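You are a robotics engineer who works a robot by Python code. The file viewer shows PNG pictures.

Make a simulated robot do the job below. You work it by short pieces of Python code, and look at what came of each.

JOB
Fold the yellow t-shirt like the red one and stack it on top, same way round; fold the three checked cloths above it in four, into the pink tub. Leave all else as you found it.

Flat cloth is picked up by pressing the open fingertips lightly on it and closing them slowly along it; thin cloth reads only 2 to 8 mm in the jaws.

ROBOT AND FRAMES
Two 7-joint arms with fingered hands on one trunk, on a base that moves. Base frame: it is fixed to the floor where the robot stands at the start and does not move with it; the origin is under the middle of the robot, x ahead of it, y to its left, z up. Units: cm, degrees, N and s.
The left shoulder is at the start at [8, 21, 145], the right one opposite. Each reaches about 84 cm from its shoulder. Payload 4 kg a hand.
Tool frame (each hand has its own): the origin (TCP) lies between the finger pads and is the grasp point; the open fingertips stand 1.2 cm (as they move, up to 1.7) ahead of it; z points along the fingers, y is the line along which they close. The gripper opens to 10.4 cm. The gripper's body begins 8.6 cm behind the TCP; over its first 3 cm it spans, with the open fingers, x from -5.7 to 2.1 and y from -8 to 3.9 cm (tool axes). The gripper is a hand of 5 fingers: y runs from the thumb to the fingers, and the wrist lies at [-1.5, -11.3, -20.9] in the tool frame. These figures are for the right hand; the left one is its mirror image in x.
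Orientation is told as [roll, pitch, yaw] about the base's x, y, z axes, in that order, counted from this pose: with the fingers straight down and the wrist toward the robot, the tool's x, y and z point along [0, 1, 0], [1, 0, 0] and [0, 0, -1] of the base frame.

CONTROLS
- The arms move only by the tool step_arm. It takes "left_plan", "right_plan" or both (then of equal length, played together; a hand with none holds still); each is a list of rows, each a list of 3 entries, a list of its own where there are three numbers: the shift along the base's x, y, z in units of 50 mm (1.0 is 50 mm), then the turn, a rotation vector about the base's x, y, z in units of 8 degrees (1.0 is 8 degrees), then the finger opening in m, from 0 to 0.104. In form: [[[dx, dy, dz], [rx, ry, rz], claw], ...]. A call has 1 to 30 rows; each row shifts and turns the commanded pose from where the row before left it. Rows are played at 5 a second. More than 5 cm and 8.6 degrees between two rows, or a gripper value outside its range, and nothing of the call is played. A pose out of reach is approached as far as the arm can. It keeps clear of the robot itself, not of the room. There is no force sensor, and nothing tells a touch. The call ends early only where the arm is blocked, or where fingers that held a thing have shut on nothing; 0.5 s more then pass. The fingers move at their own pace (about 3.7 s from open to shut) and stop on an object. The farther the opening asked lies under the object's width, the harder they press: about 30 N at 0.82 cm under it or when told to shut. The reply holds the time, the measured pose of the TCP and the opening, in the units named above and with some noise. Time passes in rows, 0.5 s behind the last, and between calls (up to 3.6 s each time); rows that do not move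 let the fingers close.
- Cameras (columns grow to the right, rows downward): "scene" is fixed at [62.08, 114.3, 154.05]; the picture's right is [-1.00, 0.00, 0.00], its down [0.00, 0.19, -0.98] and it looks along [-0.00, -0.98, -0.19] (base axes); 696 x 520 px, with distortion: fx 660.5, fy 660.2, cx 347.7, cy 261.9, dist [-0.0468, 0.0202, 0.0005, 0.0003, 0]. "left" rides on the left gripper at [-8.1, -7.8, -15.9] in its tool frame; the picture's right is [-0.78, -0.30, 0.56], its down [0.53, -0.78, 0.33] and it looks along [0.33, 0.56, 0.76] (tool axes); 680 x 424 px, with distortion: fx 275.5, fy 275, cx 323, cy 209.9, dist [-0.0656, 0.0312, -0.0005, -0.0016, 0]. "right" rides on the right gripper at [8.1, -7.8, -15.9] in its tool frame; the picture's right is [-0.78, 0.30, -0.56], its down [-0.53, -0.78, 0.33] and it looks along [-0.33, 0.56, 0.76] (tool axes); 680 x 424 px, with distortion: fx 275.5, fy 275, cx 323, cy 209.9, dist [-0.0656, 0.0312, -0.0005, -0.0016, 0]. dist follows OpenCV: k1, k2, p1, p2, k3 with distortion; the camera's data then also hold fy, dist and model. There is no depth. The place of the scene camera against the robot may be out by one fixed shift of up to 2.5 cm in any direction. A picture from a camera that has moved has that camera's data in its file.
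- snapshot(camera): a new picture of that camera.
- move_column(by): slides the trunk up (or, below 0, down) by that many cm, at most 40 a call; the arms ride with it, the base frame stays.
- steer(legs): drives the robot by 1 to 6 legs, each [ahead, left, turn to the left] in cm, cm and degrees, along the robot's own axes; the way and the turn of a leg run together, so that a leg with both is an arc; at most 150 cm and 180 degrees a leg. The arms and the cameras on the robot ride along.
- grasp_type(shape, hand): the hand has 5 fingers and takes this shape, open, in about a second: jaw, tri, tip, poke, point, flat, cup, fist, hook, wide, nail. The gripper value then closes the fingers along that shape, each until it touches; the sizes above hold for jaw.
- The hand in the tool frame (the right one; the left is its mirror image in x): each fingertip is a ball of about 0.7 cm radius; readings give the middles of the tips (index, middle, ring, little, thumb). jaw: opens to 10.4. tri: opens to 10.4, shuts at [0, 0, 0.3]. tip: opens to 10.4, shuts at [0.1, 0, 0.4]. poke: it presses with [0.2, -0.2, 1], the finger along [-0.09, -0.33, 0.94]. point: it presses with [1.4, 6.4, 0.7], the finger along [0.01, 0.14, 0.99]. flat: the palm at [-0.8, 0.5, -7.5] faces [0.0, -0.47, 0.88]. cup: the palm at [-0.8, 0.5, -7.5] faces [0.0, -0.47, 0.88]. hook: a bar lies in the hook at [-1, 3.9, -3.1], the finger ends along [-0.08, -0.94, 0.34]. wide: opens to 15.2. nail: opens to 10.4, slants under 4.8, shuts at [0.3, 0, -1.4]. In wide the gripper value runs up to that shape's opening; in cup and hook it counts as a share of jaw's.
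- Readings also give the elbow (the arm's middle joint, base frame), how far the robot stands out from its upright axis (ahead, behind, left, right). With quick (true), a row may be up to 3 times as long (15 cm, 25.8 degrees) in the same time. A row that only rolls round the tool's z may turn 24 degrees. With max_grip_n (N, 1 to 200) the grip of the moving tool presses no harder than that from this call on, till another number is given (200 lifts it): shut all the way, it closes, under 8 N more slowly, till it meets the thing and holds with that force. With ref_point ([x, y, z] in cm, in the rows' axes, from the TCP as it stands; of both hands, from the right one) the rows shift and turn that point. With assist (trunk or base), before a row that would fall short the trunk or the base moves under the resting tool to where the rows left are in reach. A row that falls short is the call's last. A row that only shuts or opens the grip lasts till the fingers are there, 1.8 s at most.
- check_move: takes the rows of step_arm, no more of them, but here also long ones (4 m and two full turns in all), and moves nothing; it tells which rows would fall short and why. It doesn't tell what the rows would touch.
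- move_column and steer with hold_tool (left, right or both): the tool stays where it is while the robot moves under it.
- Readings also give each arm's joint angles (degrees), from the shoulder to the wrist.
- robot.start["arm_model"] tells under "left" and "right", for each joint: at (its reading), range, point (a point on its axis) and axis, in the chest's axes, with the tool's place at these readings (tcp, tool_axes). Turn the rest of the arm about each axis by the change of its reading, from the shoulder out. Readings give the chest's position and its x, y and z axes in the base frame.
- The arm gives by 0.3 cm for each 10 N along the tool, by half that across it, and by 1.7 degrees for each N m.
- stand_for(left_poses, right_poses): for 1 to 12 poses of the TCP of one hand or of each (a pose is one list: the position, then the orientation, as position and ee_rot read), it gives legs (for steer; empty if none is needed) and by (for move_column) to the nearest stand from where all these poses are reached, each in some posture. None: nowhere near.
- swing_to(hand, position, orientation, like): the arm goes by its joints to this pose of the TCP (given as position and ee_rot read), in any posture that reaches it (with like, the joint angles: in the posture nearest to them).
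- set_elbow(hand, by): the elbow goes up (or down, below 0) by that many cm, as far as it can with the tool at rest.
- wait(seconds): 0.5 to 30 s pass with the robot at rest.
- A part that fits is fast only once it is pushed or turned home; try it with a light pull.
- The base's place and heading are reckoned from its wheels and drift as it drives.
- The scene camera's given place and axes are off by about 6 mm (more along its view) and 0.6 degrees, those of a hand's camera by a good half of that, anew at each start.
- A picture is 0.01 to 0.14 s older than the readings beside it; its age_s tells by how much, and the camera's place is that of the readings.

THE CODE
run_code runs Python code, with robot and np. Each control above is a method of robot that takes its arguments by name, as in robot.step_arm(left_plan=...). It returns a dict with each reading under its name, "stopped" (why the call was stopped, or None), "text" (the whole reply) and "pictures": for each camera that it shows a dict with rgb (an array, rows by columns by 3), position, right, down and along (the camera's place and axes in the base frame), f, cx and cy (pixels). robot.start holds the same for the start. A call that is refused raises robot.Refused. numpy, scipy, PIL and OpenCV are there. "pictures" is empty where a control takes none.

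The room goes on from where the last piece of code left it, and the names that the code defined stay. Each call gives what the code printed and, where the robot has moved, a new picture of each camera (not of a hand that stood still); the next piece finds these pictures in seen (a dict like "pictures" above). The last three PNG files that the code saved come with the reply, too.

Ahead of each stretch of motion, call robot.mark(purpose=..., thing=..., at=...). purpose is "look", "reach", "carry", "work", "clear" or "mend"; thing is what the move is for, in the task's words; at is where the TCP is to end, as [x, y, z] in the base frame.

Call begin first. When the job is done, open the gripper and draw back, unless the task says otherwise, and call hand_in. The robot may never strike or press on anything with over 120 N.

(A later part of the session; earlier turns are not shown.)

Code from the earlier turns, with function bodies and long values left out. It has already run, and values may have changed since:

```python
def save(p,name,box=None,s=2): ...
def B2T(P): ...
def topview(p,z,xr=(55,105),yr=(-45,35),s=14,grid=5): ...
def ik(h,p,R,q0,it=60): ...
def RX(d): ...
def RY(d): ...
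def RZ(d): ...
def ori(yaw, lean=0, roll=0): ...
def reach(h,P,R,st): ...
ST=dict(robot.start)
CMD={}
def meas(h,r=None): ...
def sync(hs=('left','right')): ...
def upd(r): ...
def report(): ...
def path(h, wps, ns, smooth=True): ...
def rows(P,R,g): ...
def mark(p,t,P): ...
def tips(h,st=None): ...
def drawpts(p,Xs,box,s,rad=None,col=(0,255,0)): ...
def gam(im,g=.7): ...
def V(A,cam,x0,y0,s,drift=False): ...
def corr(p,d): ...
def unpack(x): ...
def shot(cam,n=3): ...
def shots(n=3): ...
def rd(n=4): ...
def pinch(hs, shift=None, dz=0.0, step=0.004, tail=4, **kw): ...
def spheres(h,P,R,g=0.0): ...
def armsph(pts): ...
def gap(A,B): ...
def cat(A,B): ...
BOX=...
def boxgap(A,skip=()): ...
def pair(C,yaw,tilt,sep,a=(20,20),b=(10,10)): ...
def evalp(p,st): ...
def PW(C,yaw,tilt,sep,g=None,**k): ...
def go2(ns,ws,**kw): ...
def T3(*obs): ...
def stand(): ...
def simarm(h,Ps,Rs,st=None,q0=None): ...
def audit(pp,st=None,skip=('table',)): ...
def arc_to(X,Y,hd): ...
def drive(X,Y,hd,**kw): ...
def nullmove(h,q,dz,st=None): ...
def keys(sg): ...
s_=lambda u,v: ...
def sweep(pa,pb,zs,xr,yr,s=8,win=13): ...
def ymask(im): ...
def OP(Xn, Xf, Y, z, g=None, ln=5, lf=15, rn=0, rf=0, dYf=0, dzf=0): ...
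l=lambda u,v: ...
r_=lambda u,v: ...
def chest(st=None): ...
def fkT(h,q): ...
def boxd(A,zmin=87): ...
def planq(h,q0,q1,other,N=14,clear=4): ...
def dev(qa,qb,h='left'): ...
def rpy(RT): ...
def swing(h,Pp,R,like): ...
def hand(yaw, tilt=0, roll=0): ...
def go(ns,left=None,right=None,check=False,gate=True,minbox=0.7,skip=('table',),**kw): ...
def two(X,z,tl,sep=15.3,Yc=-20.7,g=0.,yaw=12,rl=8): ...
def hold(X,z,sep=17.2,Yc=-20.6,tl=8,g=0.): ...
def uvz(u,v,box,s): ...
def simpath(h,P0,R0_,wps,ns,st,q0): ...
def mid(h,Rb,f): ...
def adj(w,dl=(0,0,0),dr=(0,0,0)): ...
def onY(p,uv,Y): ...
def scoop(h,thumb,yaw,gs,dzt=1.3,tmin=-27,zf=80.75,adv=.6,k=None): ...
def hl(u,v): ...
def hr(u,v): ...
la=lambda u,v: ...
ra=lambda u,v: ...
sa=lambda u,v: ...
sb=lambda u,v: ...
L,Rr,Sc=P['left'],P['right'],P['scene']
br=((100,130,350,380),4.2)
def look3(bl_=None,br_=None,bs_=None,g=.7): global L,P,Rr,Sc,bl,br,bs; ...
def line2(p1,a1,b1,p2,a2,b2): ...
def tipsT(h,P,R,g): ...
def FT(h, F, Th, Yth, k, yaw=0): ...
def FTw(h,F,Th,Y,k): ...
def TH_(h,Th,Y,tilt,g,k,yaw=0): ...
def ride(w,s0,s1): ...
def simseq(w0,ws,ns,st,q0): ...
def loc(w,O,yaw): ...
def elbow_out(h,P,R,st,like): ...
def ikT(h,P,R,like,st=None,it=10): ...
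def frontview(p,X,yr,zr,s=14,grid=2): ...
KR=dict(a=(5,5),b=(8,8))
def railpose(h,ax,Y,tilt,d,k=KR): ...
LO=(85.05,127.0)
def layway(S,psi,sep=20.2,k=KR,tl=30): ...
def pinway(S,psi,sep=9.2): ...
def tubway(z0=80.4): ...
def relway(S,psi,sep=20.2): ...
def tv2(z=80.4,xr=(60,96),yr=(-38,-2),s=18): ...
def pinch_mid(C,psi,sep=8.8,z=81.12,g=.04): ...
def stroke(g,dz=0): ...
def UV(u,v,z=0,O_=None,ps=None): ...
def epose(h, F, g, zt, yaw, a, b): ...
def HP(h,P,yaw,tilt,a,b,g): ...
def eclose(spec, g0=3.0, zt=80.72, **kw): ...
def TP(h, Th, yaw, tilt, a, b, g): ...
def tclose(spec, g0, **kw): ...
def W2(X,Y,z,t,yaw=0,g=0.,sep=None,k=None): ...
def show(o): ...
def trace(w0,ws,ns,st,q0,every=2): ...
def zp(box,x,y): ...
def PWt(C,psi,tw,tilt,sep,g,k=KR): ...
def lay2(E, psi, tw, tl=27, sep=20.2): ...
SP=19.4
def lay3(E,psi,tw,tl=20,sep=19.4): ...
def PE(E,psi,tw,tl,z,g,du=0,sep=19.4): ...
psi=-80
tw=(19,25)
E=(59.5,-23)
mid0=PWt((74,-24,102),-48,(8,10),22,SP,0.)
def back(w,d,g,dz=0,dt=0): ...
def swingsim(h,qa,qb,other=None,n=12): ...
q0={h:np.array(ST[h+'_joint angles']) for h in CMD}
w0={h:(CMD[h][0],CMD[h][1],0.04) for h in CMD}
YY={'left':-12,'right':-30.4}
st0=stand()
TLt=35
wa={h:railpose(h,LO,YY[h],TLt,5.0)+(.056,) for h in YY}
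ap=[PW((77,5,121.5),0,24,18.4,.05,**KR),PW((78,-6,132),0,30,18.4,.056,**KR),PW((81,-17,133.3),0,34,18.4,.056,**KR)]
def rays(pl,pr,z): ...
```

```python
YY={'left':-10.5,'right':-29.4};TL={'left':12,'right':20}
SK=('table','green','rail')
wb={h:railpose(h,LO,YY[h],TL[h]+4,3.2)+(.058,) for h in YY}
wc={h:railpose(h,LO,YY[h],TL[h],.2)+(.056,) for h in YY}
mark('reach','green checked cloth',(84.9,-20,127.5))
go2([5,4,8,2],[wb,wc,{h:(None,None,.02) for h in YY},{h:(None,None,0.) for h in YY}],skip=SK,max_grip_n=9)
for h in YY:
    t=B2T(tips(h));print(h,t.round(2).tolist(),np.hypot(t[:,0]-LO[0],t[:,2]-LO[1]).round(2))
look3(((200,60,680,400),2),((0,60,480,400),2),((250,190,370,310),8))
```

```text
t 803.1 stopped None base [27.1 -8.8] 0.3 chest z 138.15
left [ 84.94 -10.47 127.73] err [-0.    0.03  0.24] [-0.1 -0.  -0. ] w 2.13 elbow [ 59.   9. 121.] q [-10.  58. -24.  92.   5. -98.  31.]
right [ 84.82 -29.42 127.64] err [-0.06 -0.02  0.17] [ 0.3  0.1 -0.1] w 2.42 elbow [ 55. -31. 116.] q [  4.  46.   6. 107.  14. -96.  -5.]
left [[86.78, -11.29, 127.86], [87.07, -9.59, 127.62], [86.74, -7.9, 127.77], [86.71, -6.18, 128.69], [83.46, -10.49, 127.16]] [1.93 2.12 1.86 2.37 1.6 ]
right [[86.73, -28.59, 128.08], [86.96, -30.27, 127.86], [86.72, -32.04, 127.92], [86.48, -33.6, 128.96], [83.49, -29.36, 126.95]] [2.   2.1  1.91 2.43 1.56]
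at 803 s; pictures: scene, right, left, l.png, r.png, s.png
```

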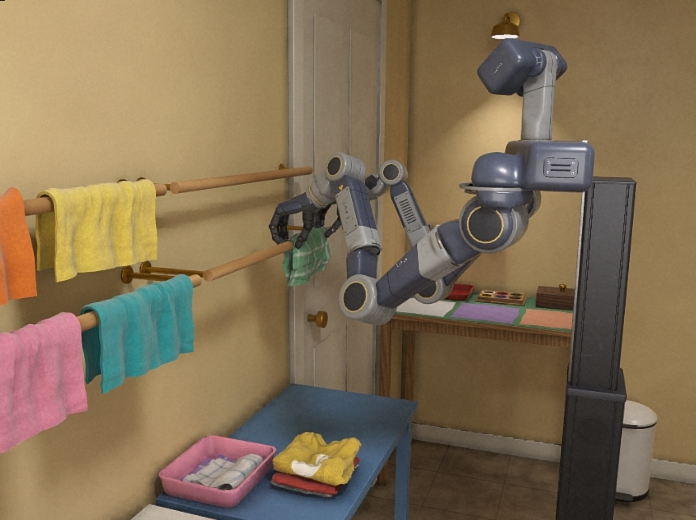

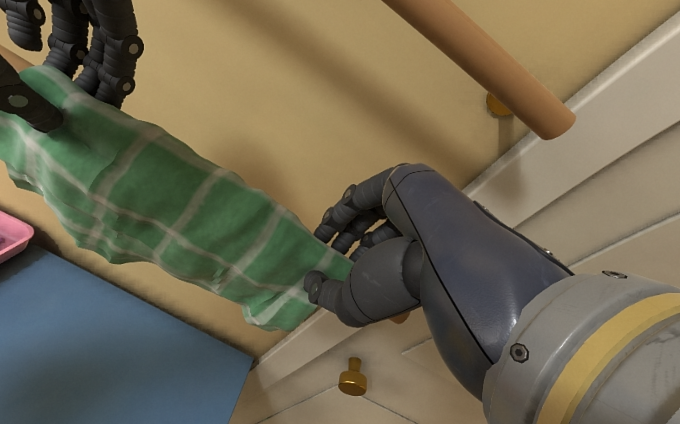

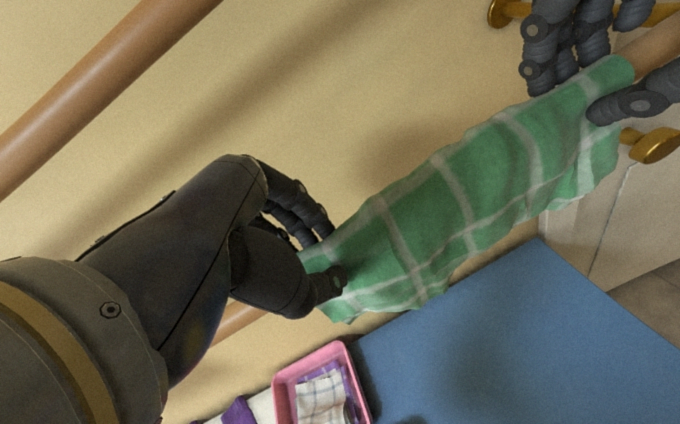

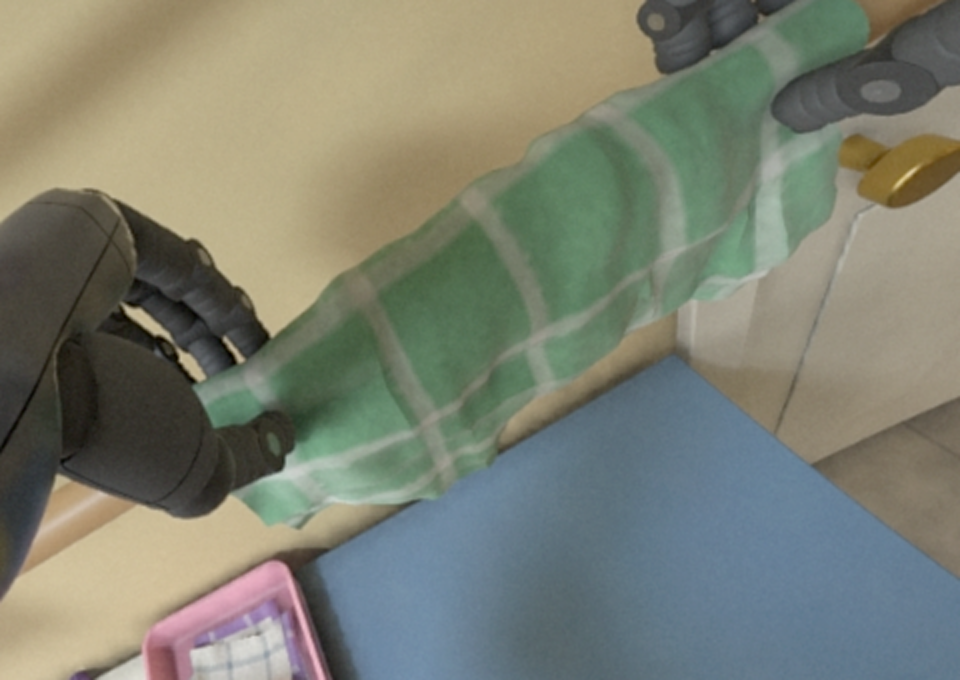

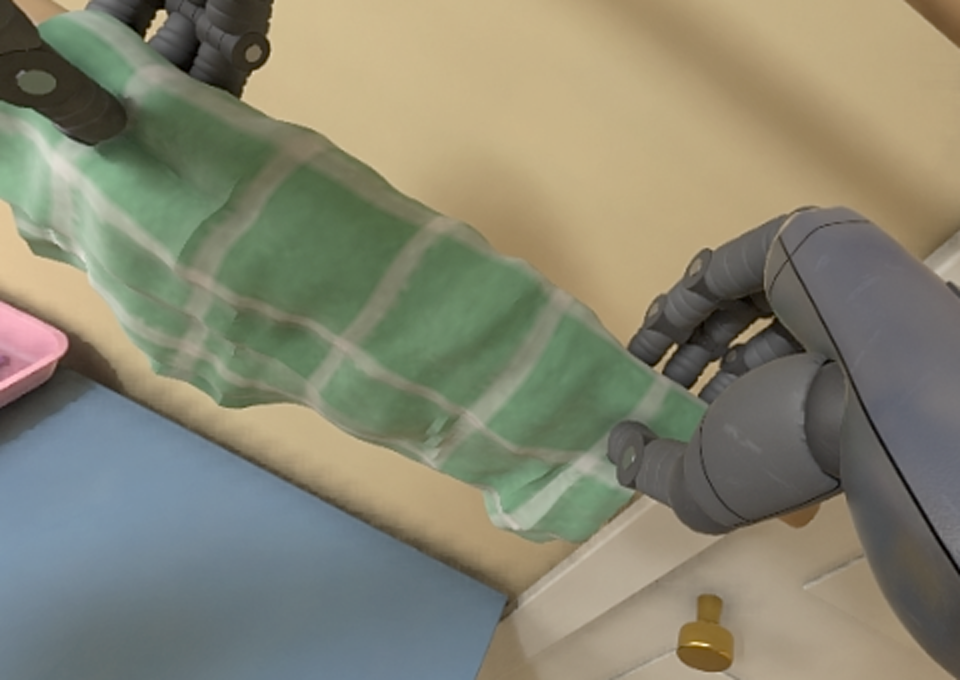

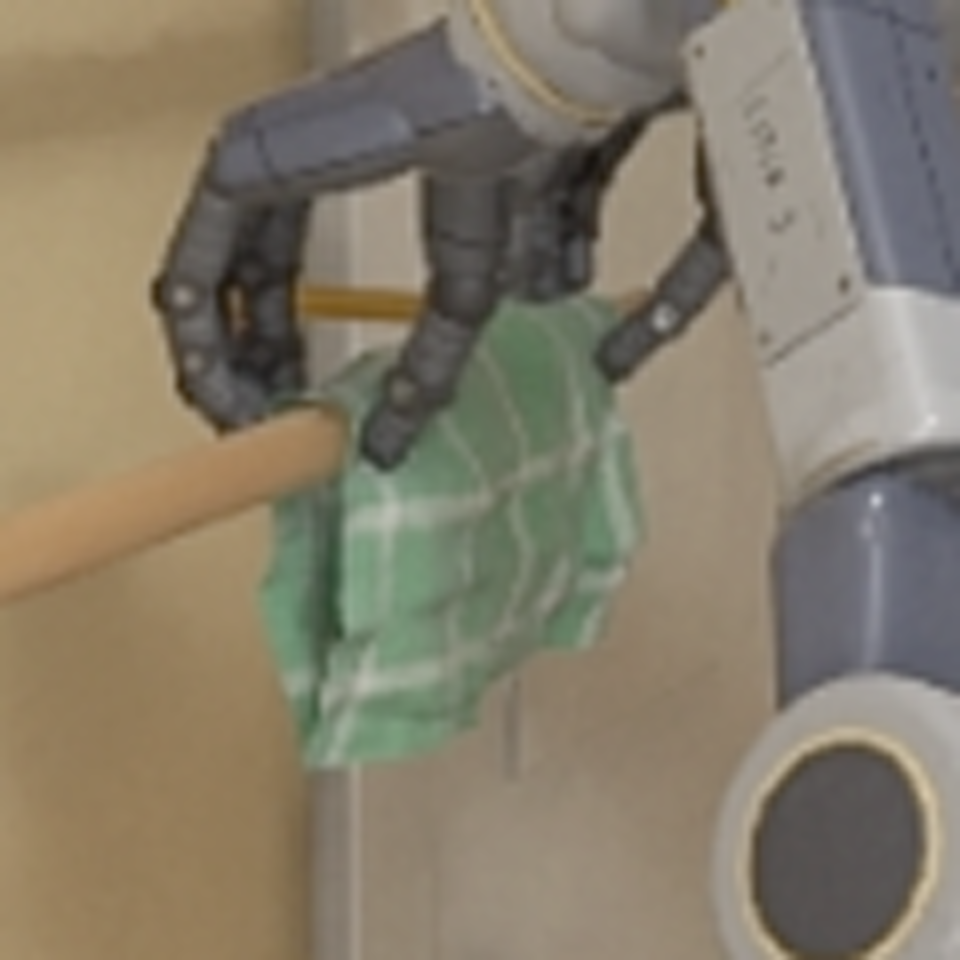

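```python
ds=[.8,1.3,1.6,1.85,2.5];ns=[3,4,4,3,3]
def rp(h,d,f):
    tl=TL[h]+(6-TL[h])*f*.5;R=pair((0,0,0),0,tl,18,**KR)[h][1];an=np.radians(8)
    return (np.array([85.05+.15*min(1,2*f),YY[h],127.0])+np.array([-np.sin(an),0,np.cos(an)])*(d+.3),R,0.)
ws=[{h:rp(h,d,(i+1)/5) for h in YY} for i,d in enumerate(ds)]
mark('work','green checked cloth',(84.8,-20,129.8))
try: go2(ns,ws,skip=SK,max_grip_n=9)
except RuntimeError as e: print('ERR',e);sync()
for h in YY:
    t=B2T(tips(h));print(h,t.round(2).tolist())
look3()
```

```text
t 807.3 stopped None base [27.1 -8.8] 0.3 chest z 138.12
left [ 84.87 -10.52 129.89] err [ 0.06 -0.02  0.12] [-0.2  0.1 -0.1] w 1.01 elbow [ 61.   8. 123.] q [ -10.   64.  -23.   88.    9. -102.   31.]
right [ 84.8  -29.34 129.86] err [-0.01  0.06  0.09] [ 0.1  0.1 -0.1] w 1.3 elbow [ 59. -31. 119.] q [   4.   55.    5.  101.   13. -106.   -3.]
left [[85.79, -11.23, 129.8], [86.02, -9.52, 129.62], [85.81, -7.83, 129.65], [86.07, -6.16, 130.67], [84.4, -10.57, 129.83]]
right [[86.0, -28.6, 129.9], [86.38, -30.28, 129.82], [86.39, -31.98, 129.79], [86.19, -33.53, 130.8], [84.12, -29.38, 129.61]]
at 808 s; pictures: scene, right, left, l.png, r.png, s.png
```

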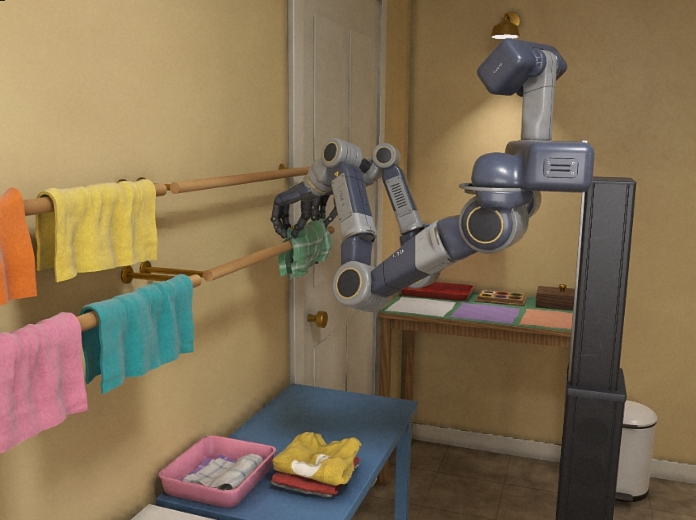

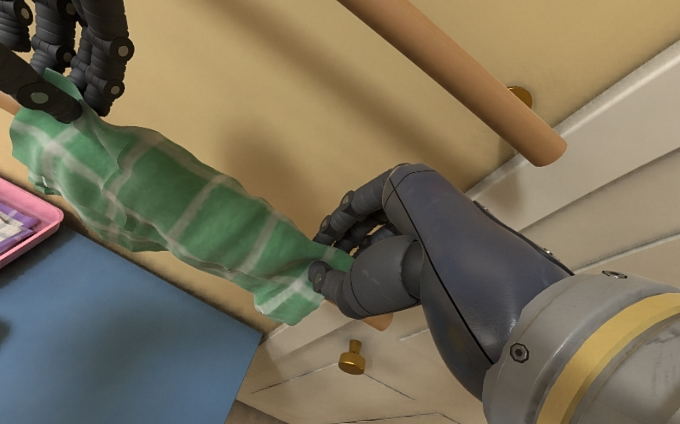

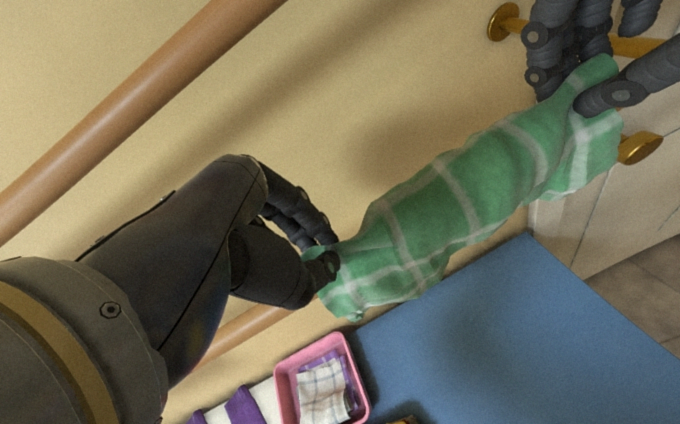

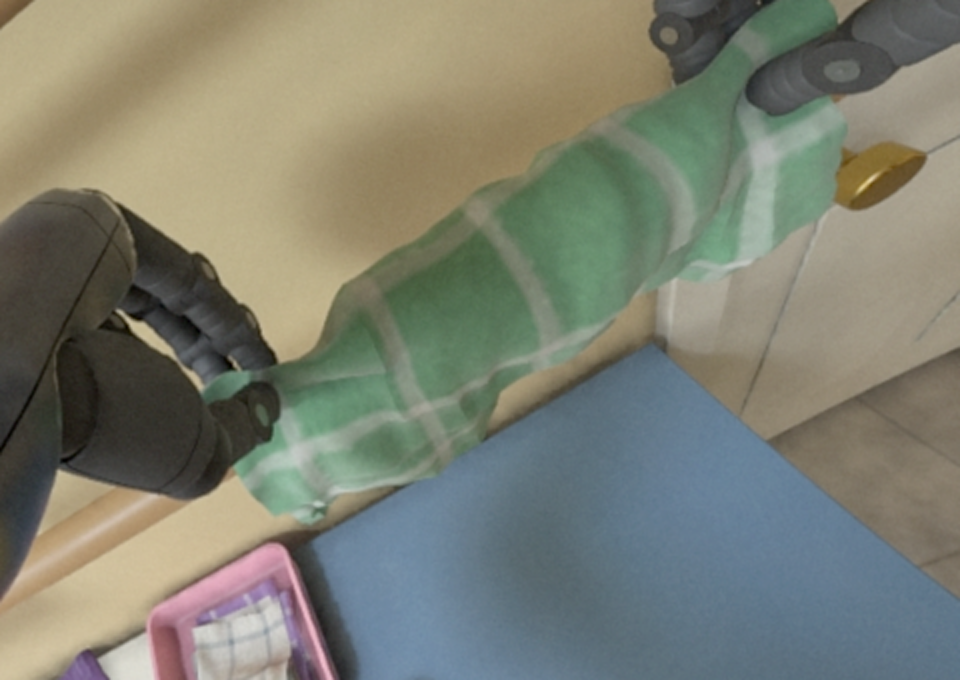

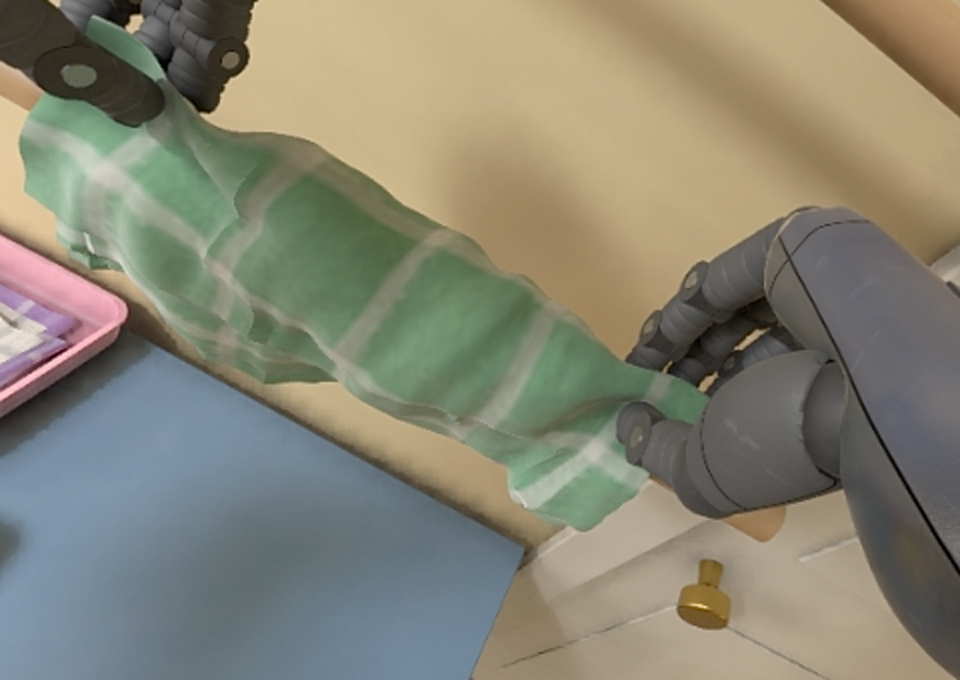

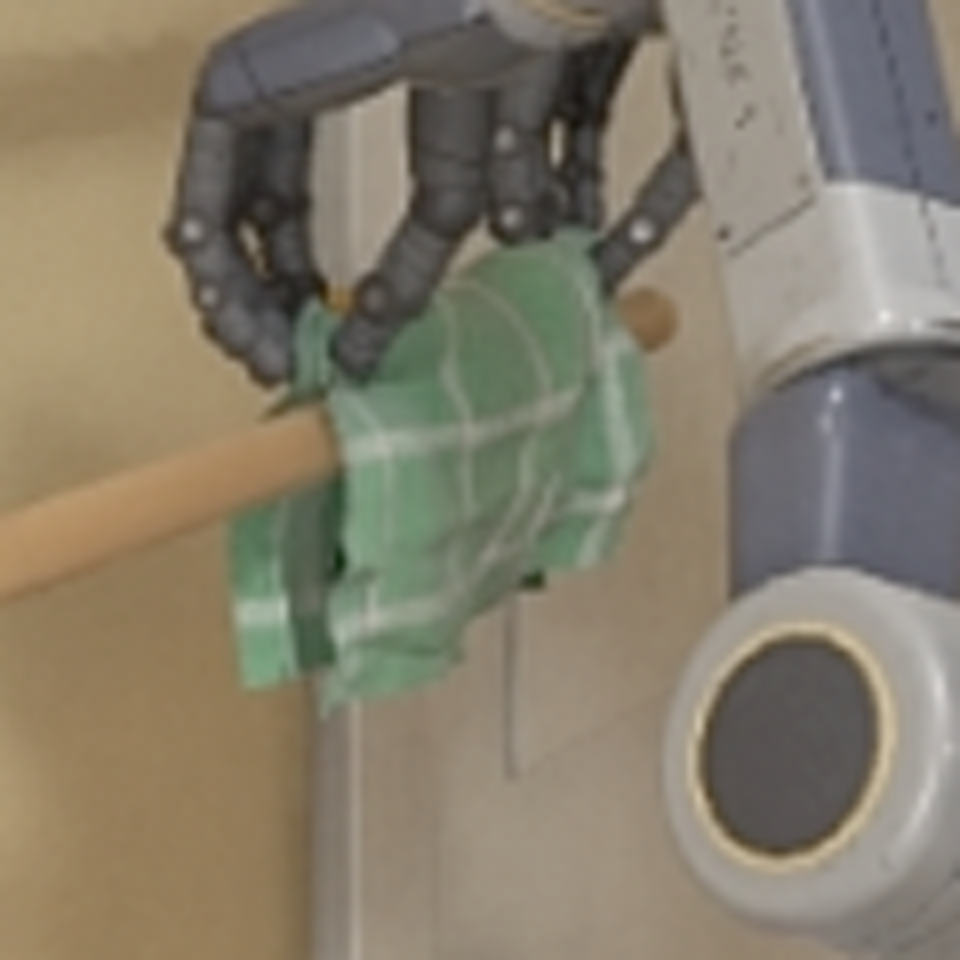

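```python
SP=20.0
BOX.pop('green',None)
hold={h:(CMD[h][0]+[0,0,.5],CMD[h][1],0.) for h in CMD}
pull=[hold,PW((83.2,-19.5,134.5),0,22,19.3,0.,**KR),PW((79.5,-17,139.3),0,32,SP,0.,**KR),PW((77.5,-13.5,131),-4,30,SP,0.,**KR),PW((76.5,-12,125),-14,26,SP,0.,**KR)]
ns=[3,5,6,6,4]
q0={h:np.array(ST[h+'_joint angles']) for h in CMD};w0={h:(CMD[h][0],CMD[h][1],0.) for h in CMD}
show(simseq(w0,pull,ns,stand(),q0))
mark('carry','green checked cloth',(76.5,-12,125))
r=go2(ns[:3],pull[:3],max_grip_n=13,skip=('table','rail'))
look3(((200,60,680,424),2),((0,60,480,424),2),((250,160,400,310),6))
```

```text
{'left': (0.0, 11, 1.9, 'rail'), 'right': (0.0, 10, 3.3, 'rail')} 3.3 {'left': [25.0, 40.0, -43.0, 119.0, 24.0, -80.0, 19.0], 'right': [25.0, 36.0, -51.0, 132.0, -7.0, -101.0, 39.0]}
t 811.2 stopped None base [27.1 -8.8] 0.3 chest z 138.12
left [ 79.52  -6.95 139.41] err [0.02 0.05 0.11] [-0.   0.2 -0. ] w 0.65 elbow [ 61.  10. 123.] q [  -6.   64.  -26.  112.    1. -105.   29.]
right [ 79.43 -26.92 139.46] err [-0.07  0.08  0.16] [ 0.4  0.4 -0.1] w 0.96 elbow [ 60. -30. 121.] q [   2.   59.    4.  119.   12. -109.    1.]
at 812 s; pictures: scene, right, left, l.png, r.png, s.png
```

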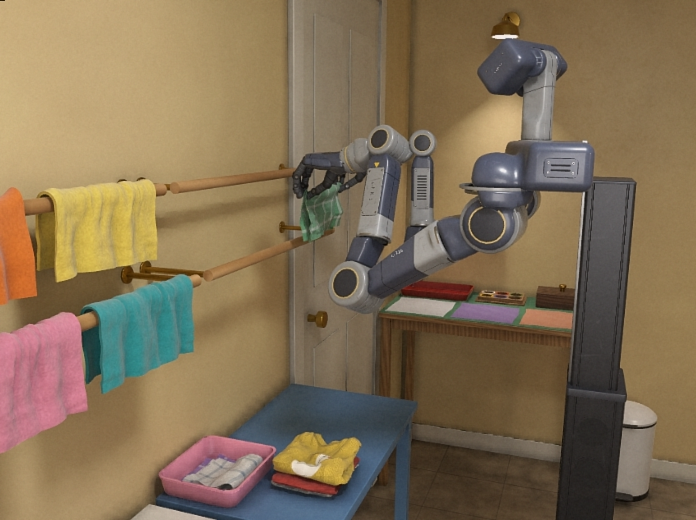

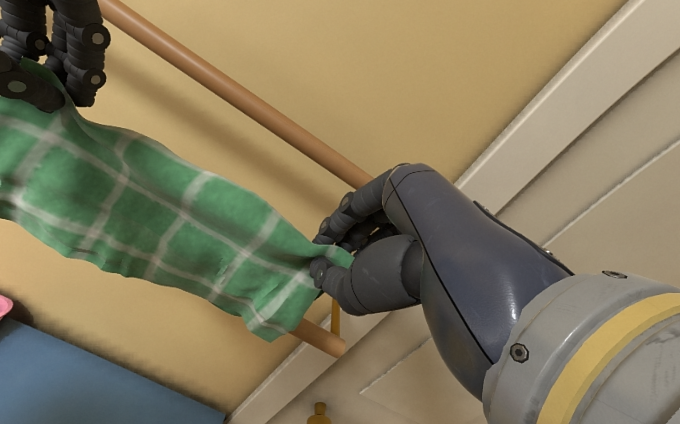

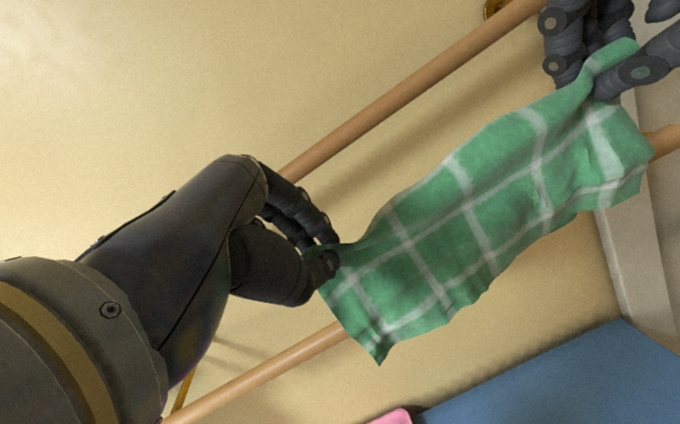

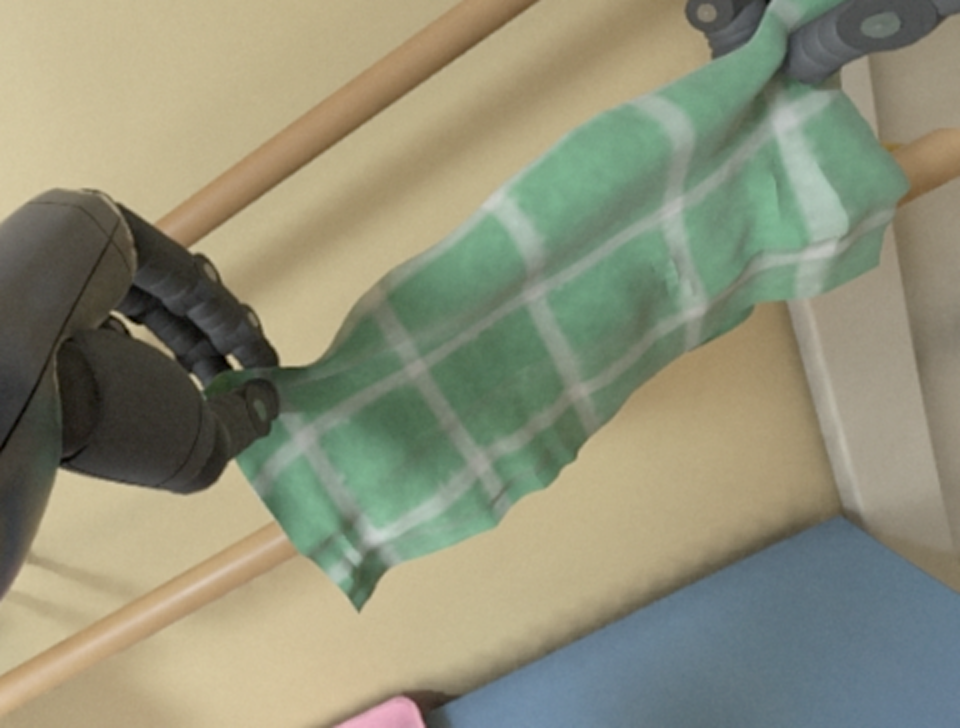

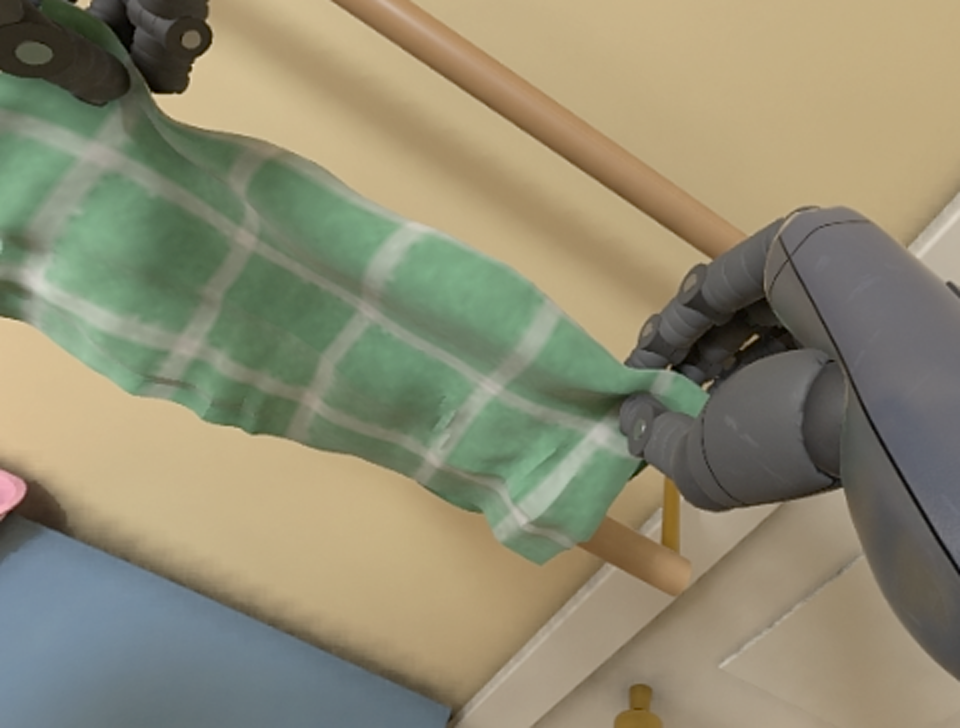

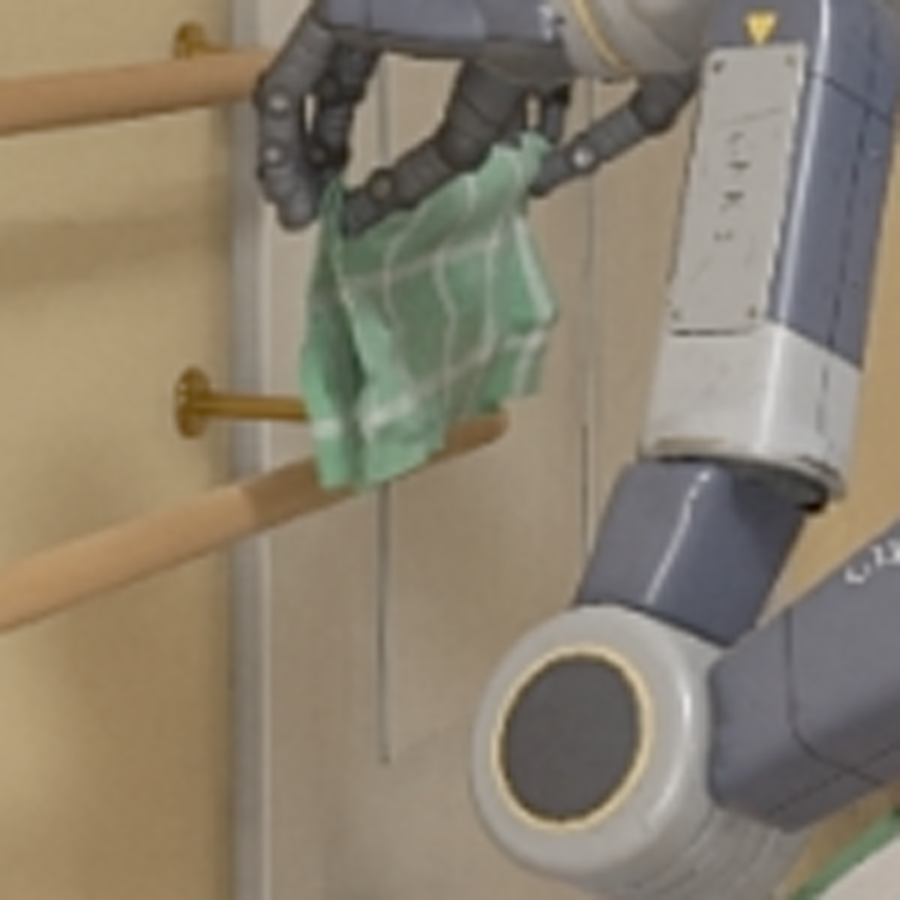

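```python
pull2=[PW((77.3,-13.5,131),-4,30,SP,0.,**KR),PW((76,-12,125),-12,26,SP,0.,**KR)]
r=go2([6,4],pull2,skip=('table',))
upd(robot.move_column(by=-14));sync();report()
psi=-80;tw=(19,25);E=(59.5,-23)
def PE(E,psi,tw,tl,z,g,du=0,sep=None):
    sep=sep or SP;C=np.array([E[0],E[1],z])+RZ(psi)@[du,sep/2,0];return PWt(C,psi,tw,tl,sep,g)
mid0=PWt((74,-24,102),-48,(8,10),22,SP,0.);l0=PE(E,psi,tw,22,95.5,0.,du=12)
q0={h:np.array(ST[h+'_joint angles']) for h in CMD};w0={h:(CMD[h][0],CMD[h][1],0.) for h in CMD}
show(simseq(w0,[mid0,l0],[7,6],stand(),q0))
mark('carry','green checked cloth',(69,-21.3,81.9))
r=go2([7,6],[mid0,l0])
look3(((200,60,680,424),2),((0,60,480,424),2),((250,330,440,470),5))
```

```text
t 815.1 stopped None base [27.1 -8.8] 0.3 chest z 138.09
left [ 78.09  -2.18 125.15] err [0.01 0.03 0.15] [ 0.1 -0.2 -0.1] w 0.65 elbow [ 49.  16. 112.] q [ 10.  33. -25. 122.  16. -86.  12.]
right [ 73.85 -21.72 125.14] err [-0.07  0.06  0.14] [ 0.1 -0.  -0.2] w 0.96 elbow [ 46. -28. 110.] q [-11.  25. -10. 134. -18. -97.  18.]
t 817.5 stopped None base [27.1 -8.8] 0.3 chest z 124.12
left [ 78.05  -2.2  111.24] err [0. 0. 0.] [0. 0. 0.] w 0.65 elbow [50. 16. 98.] q [ 11.  33. -26. 122.  16. -86.  12.]
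right [ 73.87 -21.75 111.2 ] err [0. 0. 0.] [0. 0. 0.] w 0.96 elbow [ 46. -28.  96.] q [-11.  25. -10. 134. -18. -97.  17.]
{'left': (0.0, 26, 8.6, 'rail'), 'right': (0.0, 7, 12.1, 'rail')} 4.2 {'left': [-15.0, 50.0, -36.0, 56.0, 61.0, -48.0, -33.0], 'right': [-11.0, -25.0, -14.0, 135.0, -59.0, -81.0, 66.0]}
t 821.3 stopped None base [27.1 -8.8] 0.3 chest z 124.12
left [ 81.31 -31.37  95.41] err [ 0.03 -0.03 -0.09] [0.2 0.2 0.1] w 0.65 elbow [ 56.   7. 103.] q [-16.  49. -33.  57.  58. -49. -33.]
right [ 61.53 -34.93  95.35] err [-0.06 -0.12 -0.15] [-0.   0.  -0.1] w 0.94 elbow [ 21. -33.  98.] q [-12. -25. -14. 135. -60. -82.  67.]
at 822 s; pictures: scene, right, left, l.png, r.png, s.png
```

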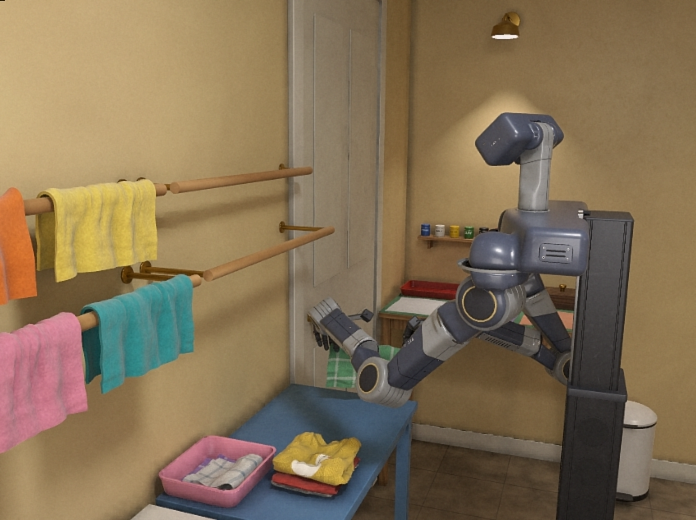

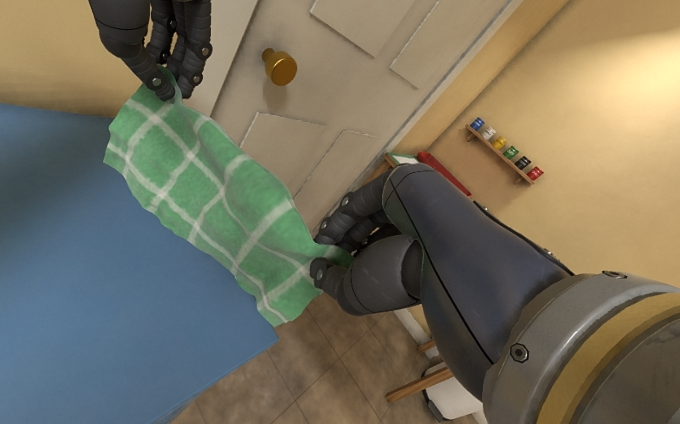

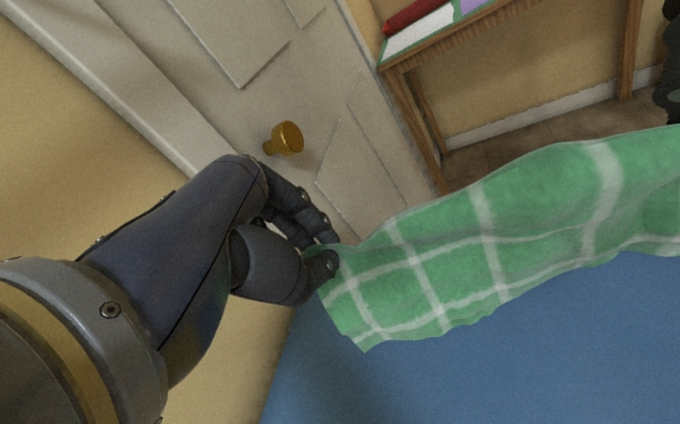

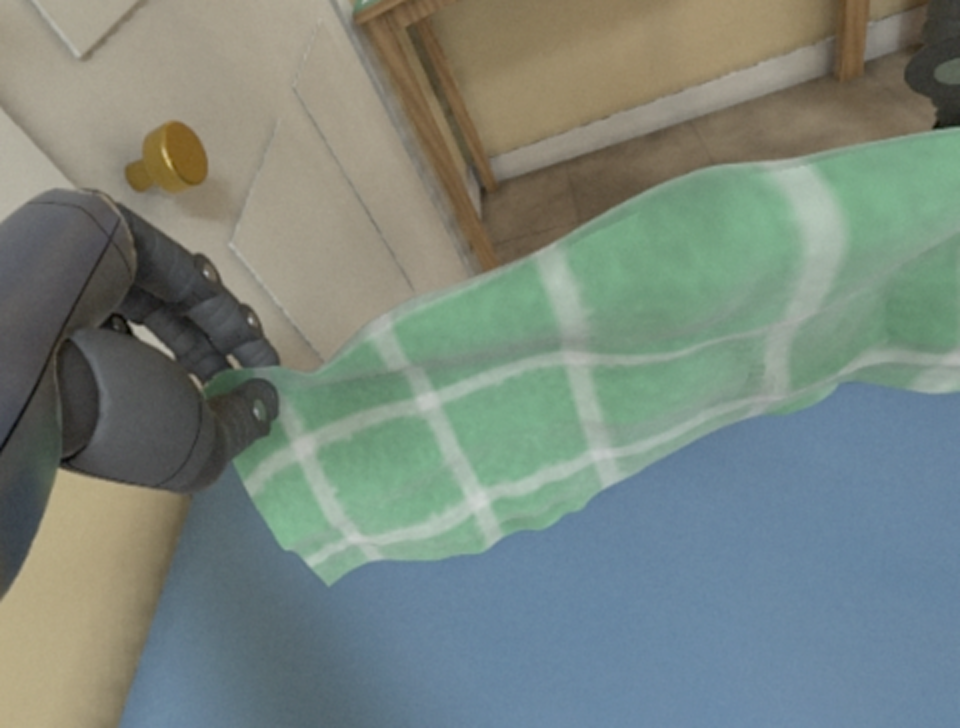

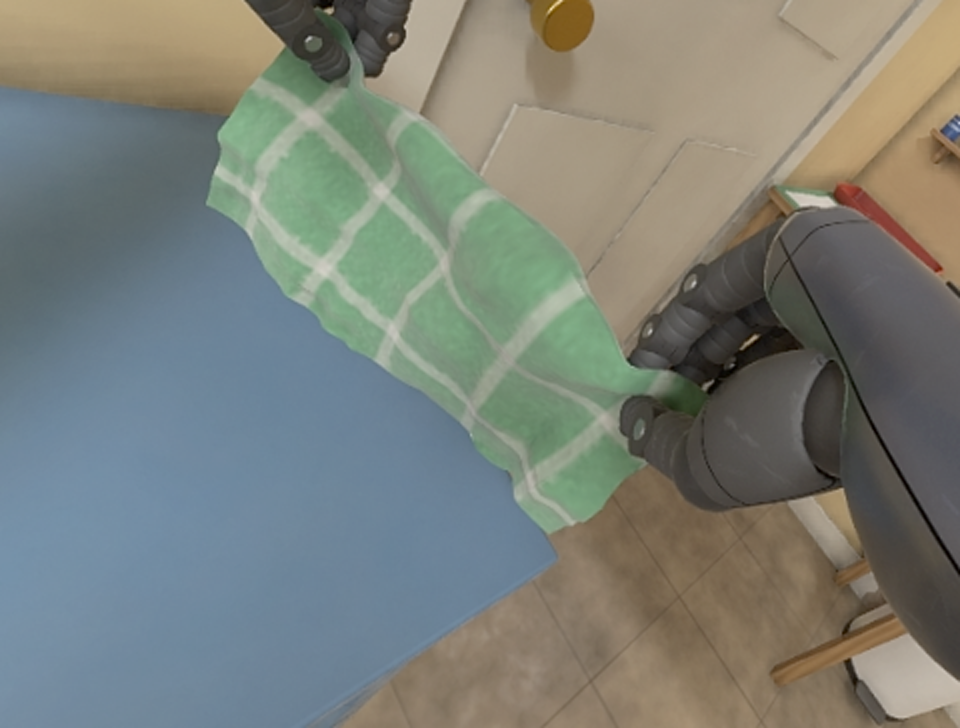

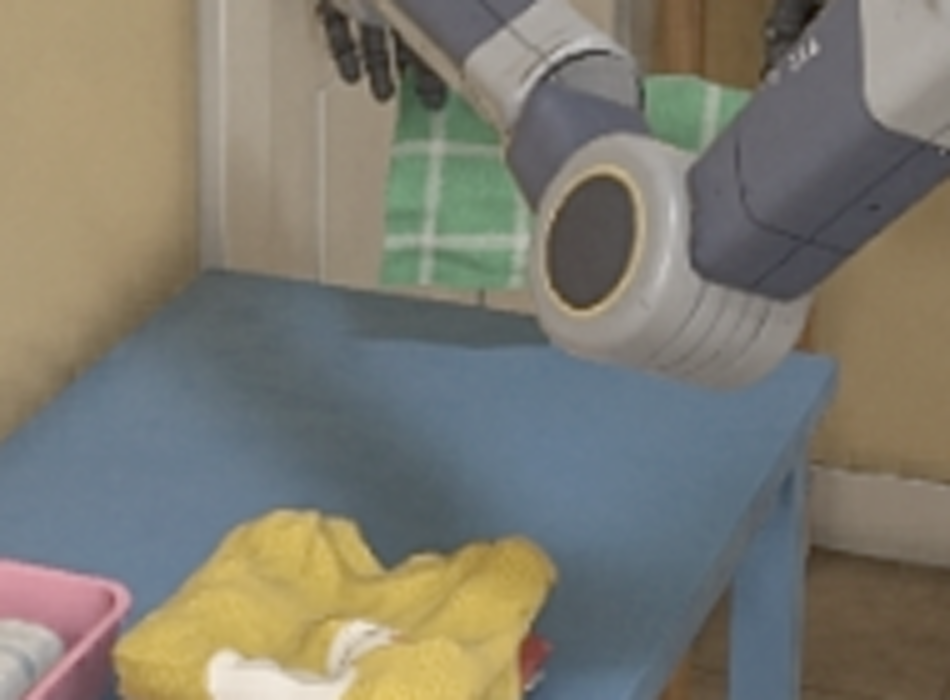

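```python
ws=[PE(E,psi,tw,t,z,0.,du=d) for d,z,t in [(12.3,91.2,22),(8.4,89.5,22),(4.8,87.0,21),(1.8,84.1,20),(0,82.1,17)]]
e1=PE((58.6,-19.3),-87,(24,34),16,81.9,0.)
r=go2([3,4,3,3,3,4],ws+[e1])
look3(((200,0,680,364),2),((0,0,480,364),2),((250,330,440,470),5));tv2(80.5,(52,88),(-40,-10),21)
```

```text
t 826.1 stopped None base [27.1 -8.8] 0.3 chest z 124.06
left [ 78.6  -18.21  81.79] err [ 0.02  0.05 -0.11] [-0.3  0.3  0. ] w 0.65 elbow [50. 13. 98.] q [  1.  32. -33.  60.  64. -55. -56.]
right [ 58.48 -19.38  81.77] err [-0.12 -0.08 -0.13] [-0.3  0.2  0.1] w 0.94 elbow [ 26. -34.  96.] q [-14. -16. -41. 103. -64. -95.  99.]
at 826 s; pictures: scene, right, left, r.png, s.png, tv.png
```

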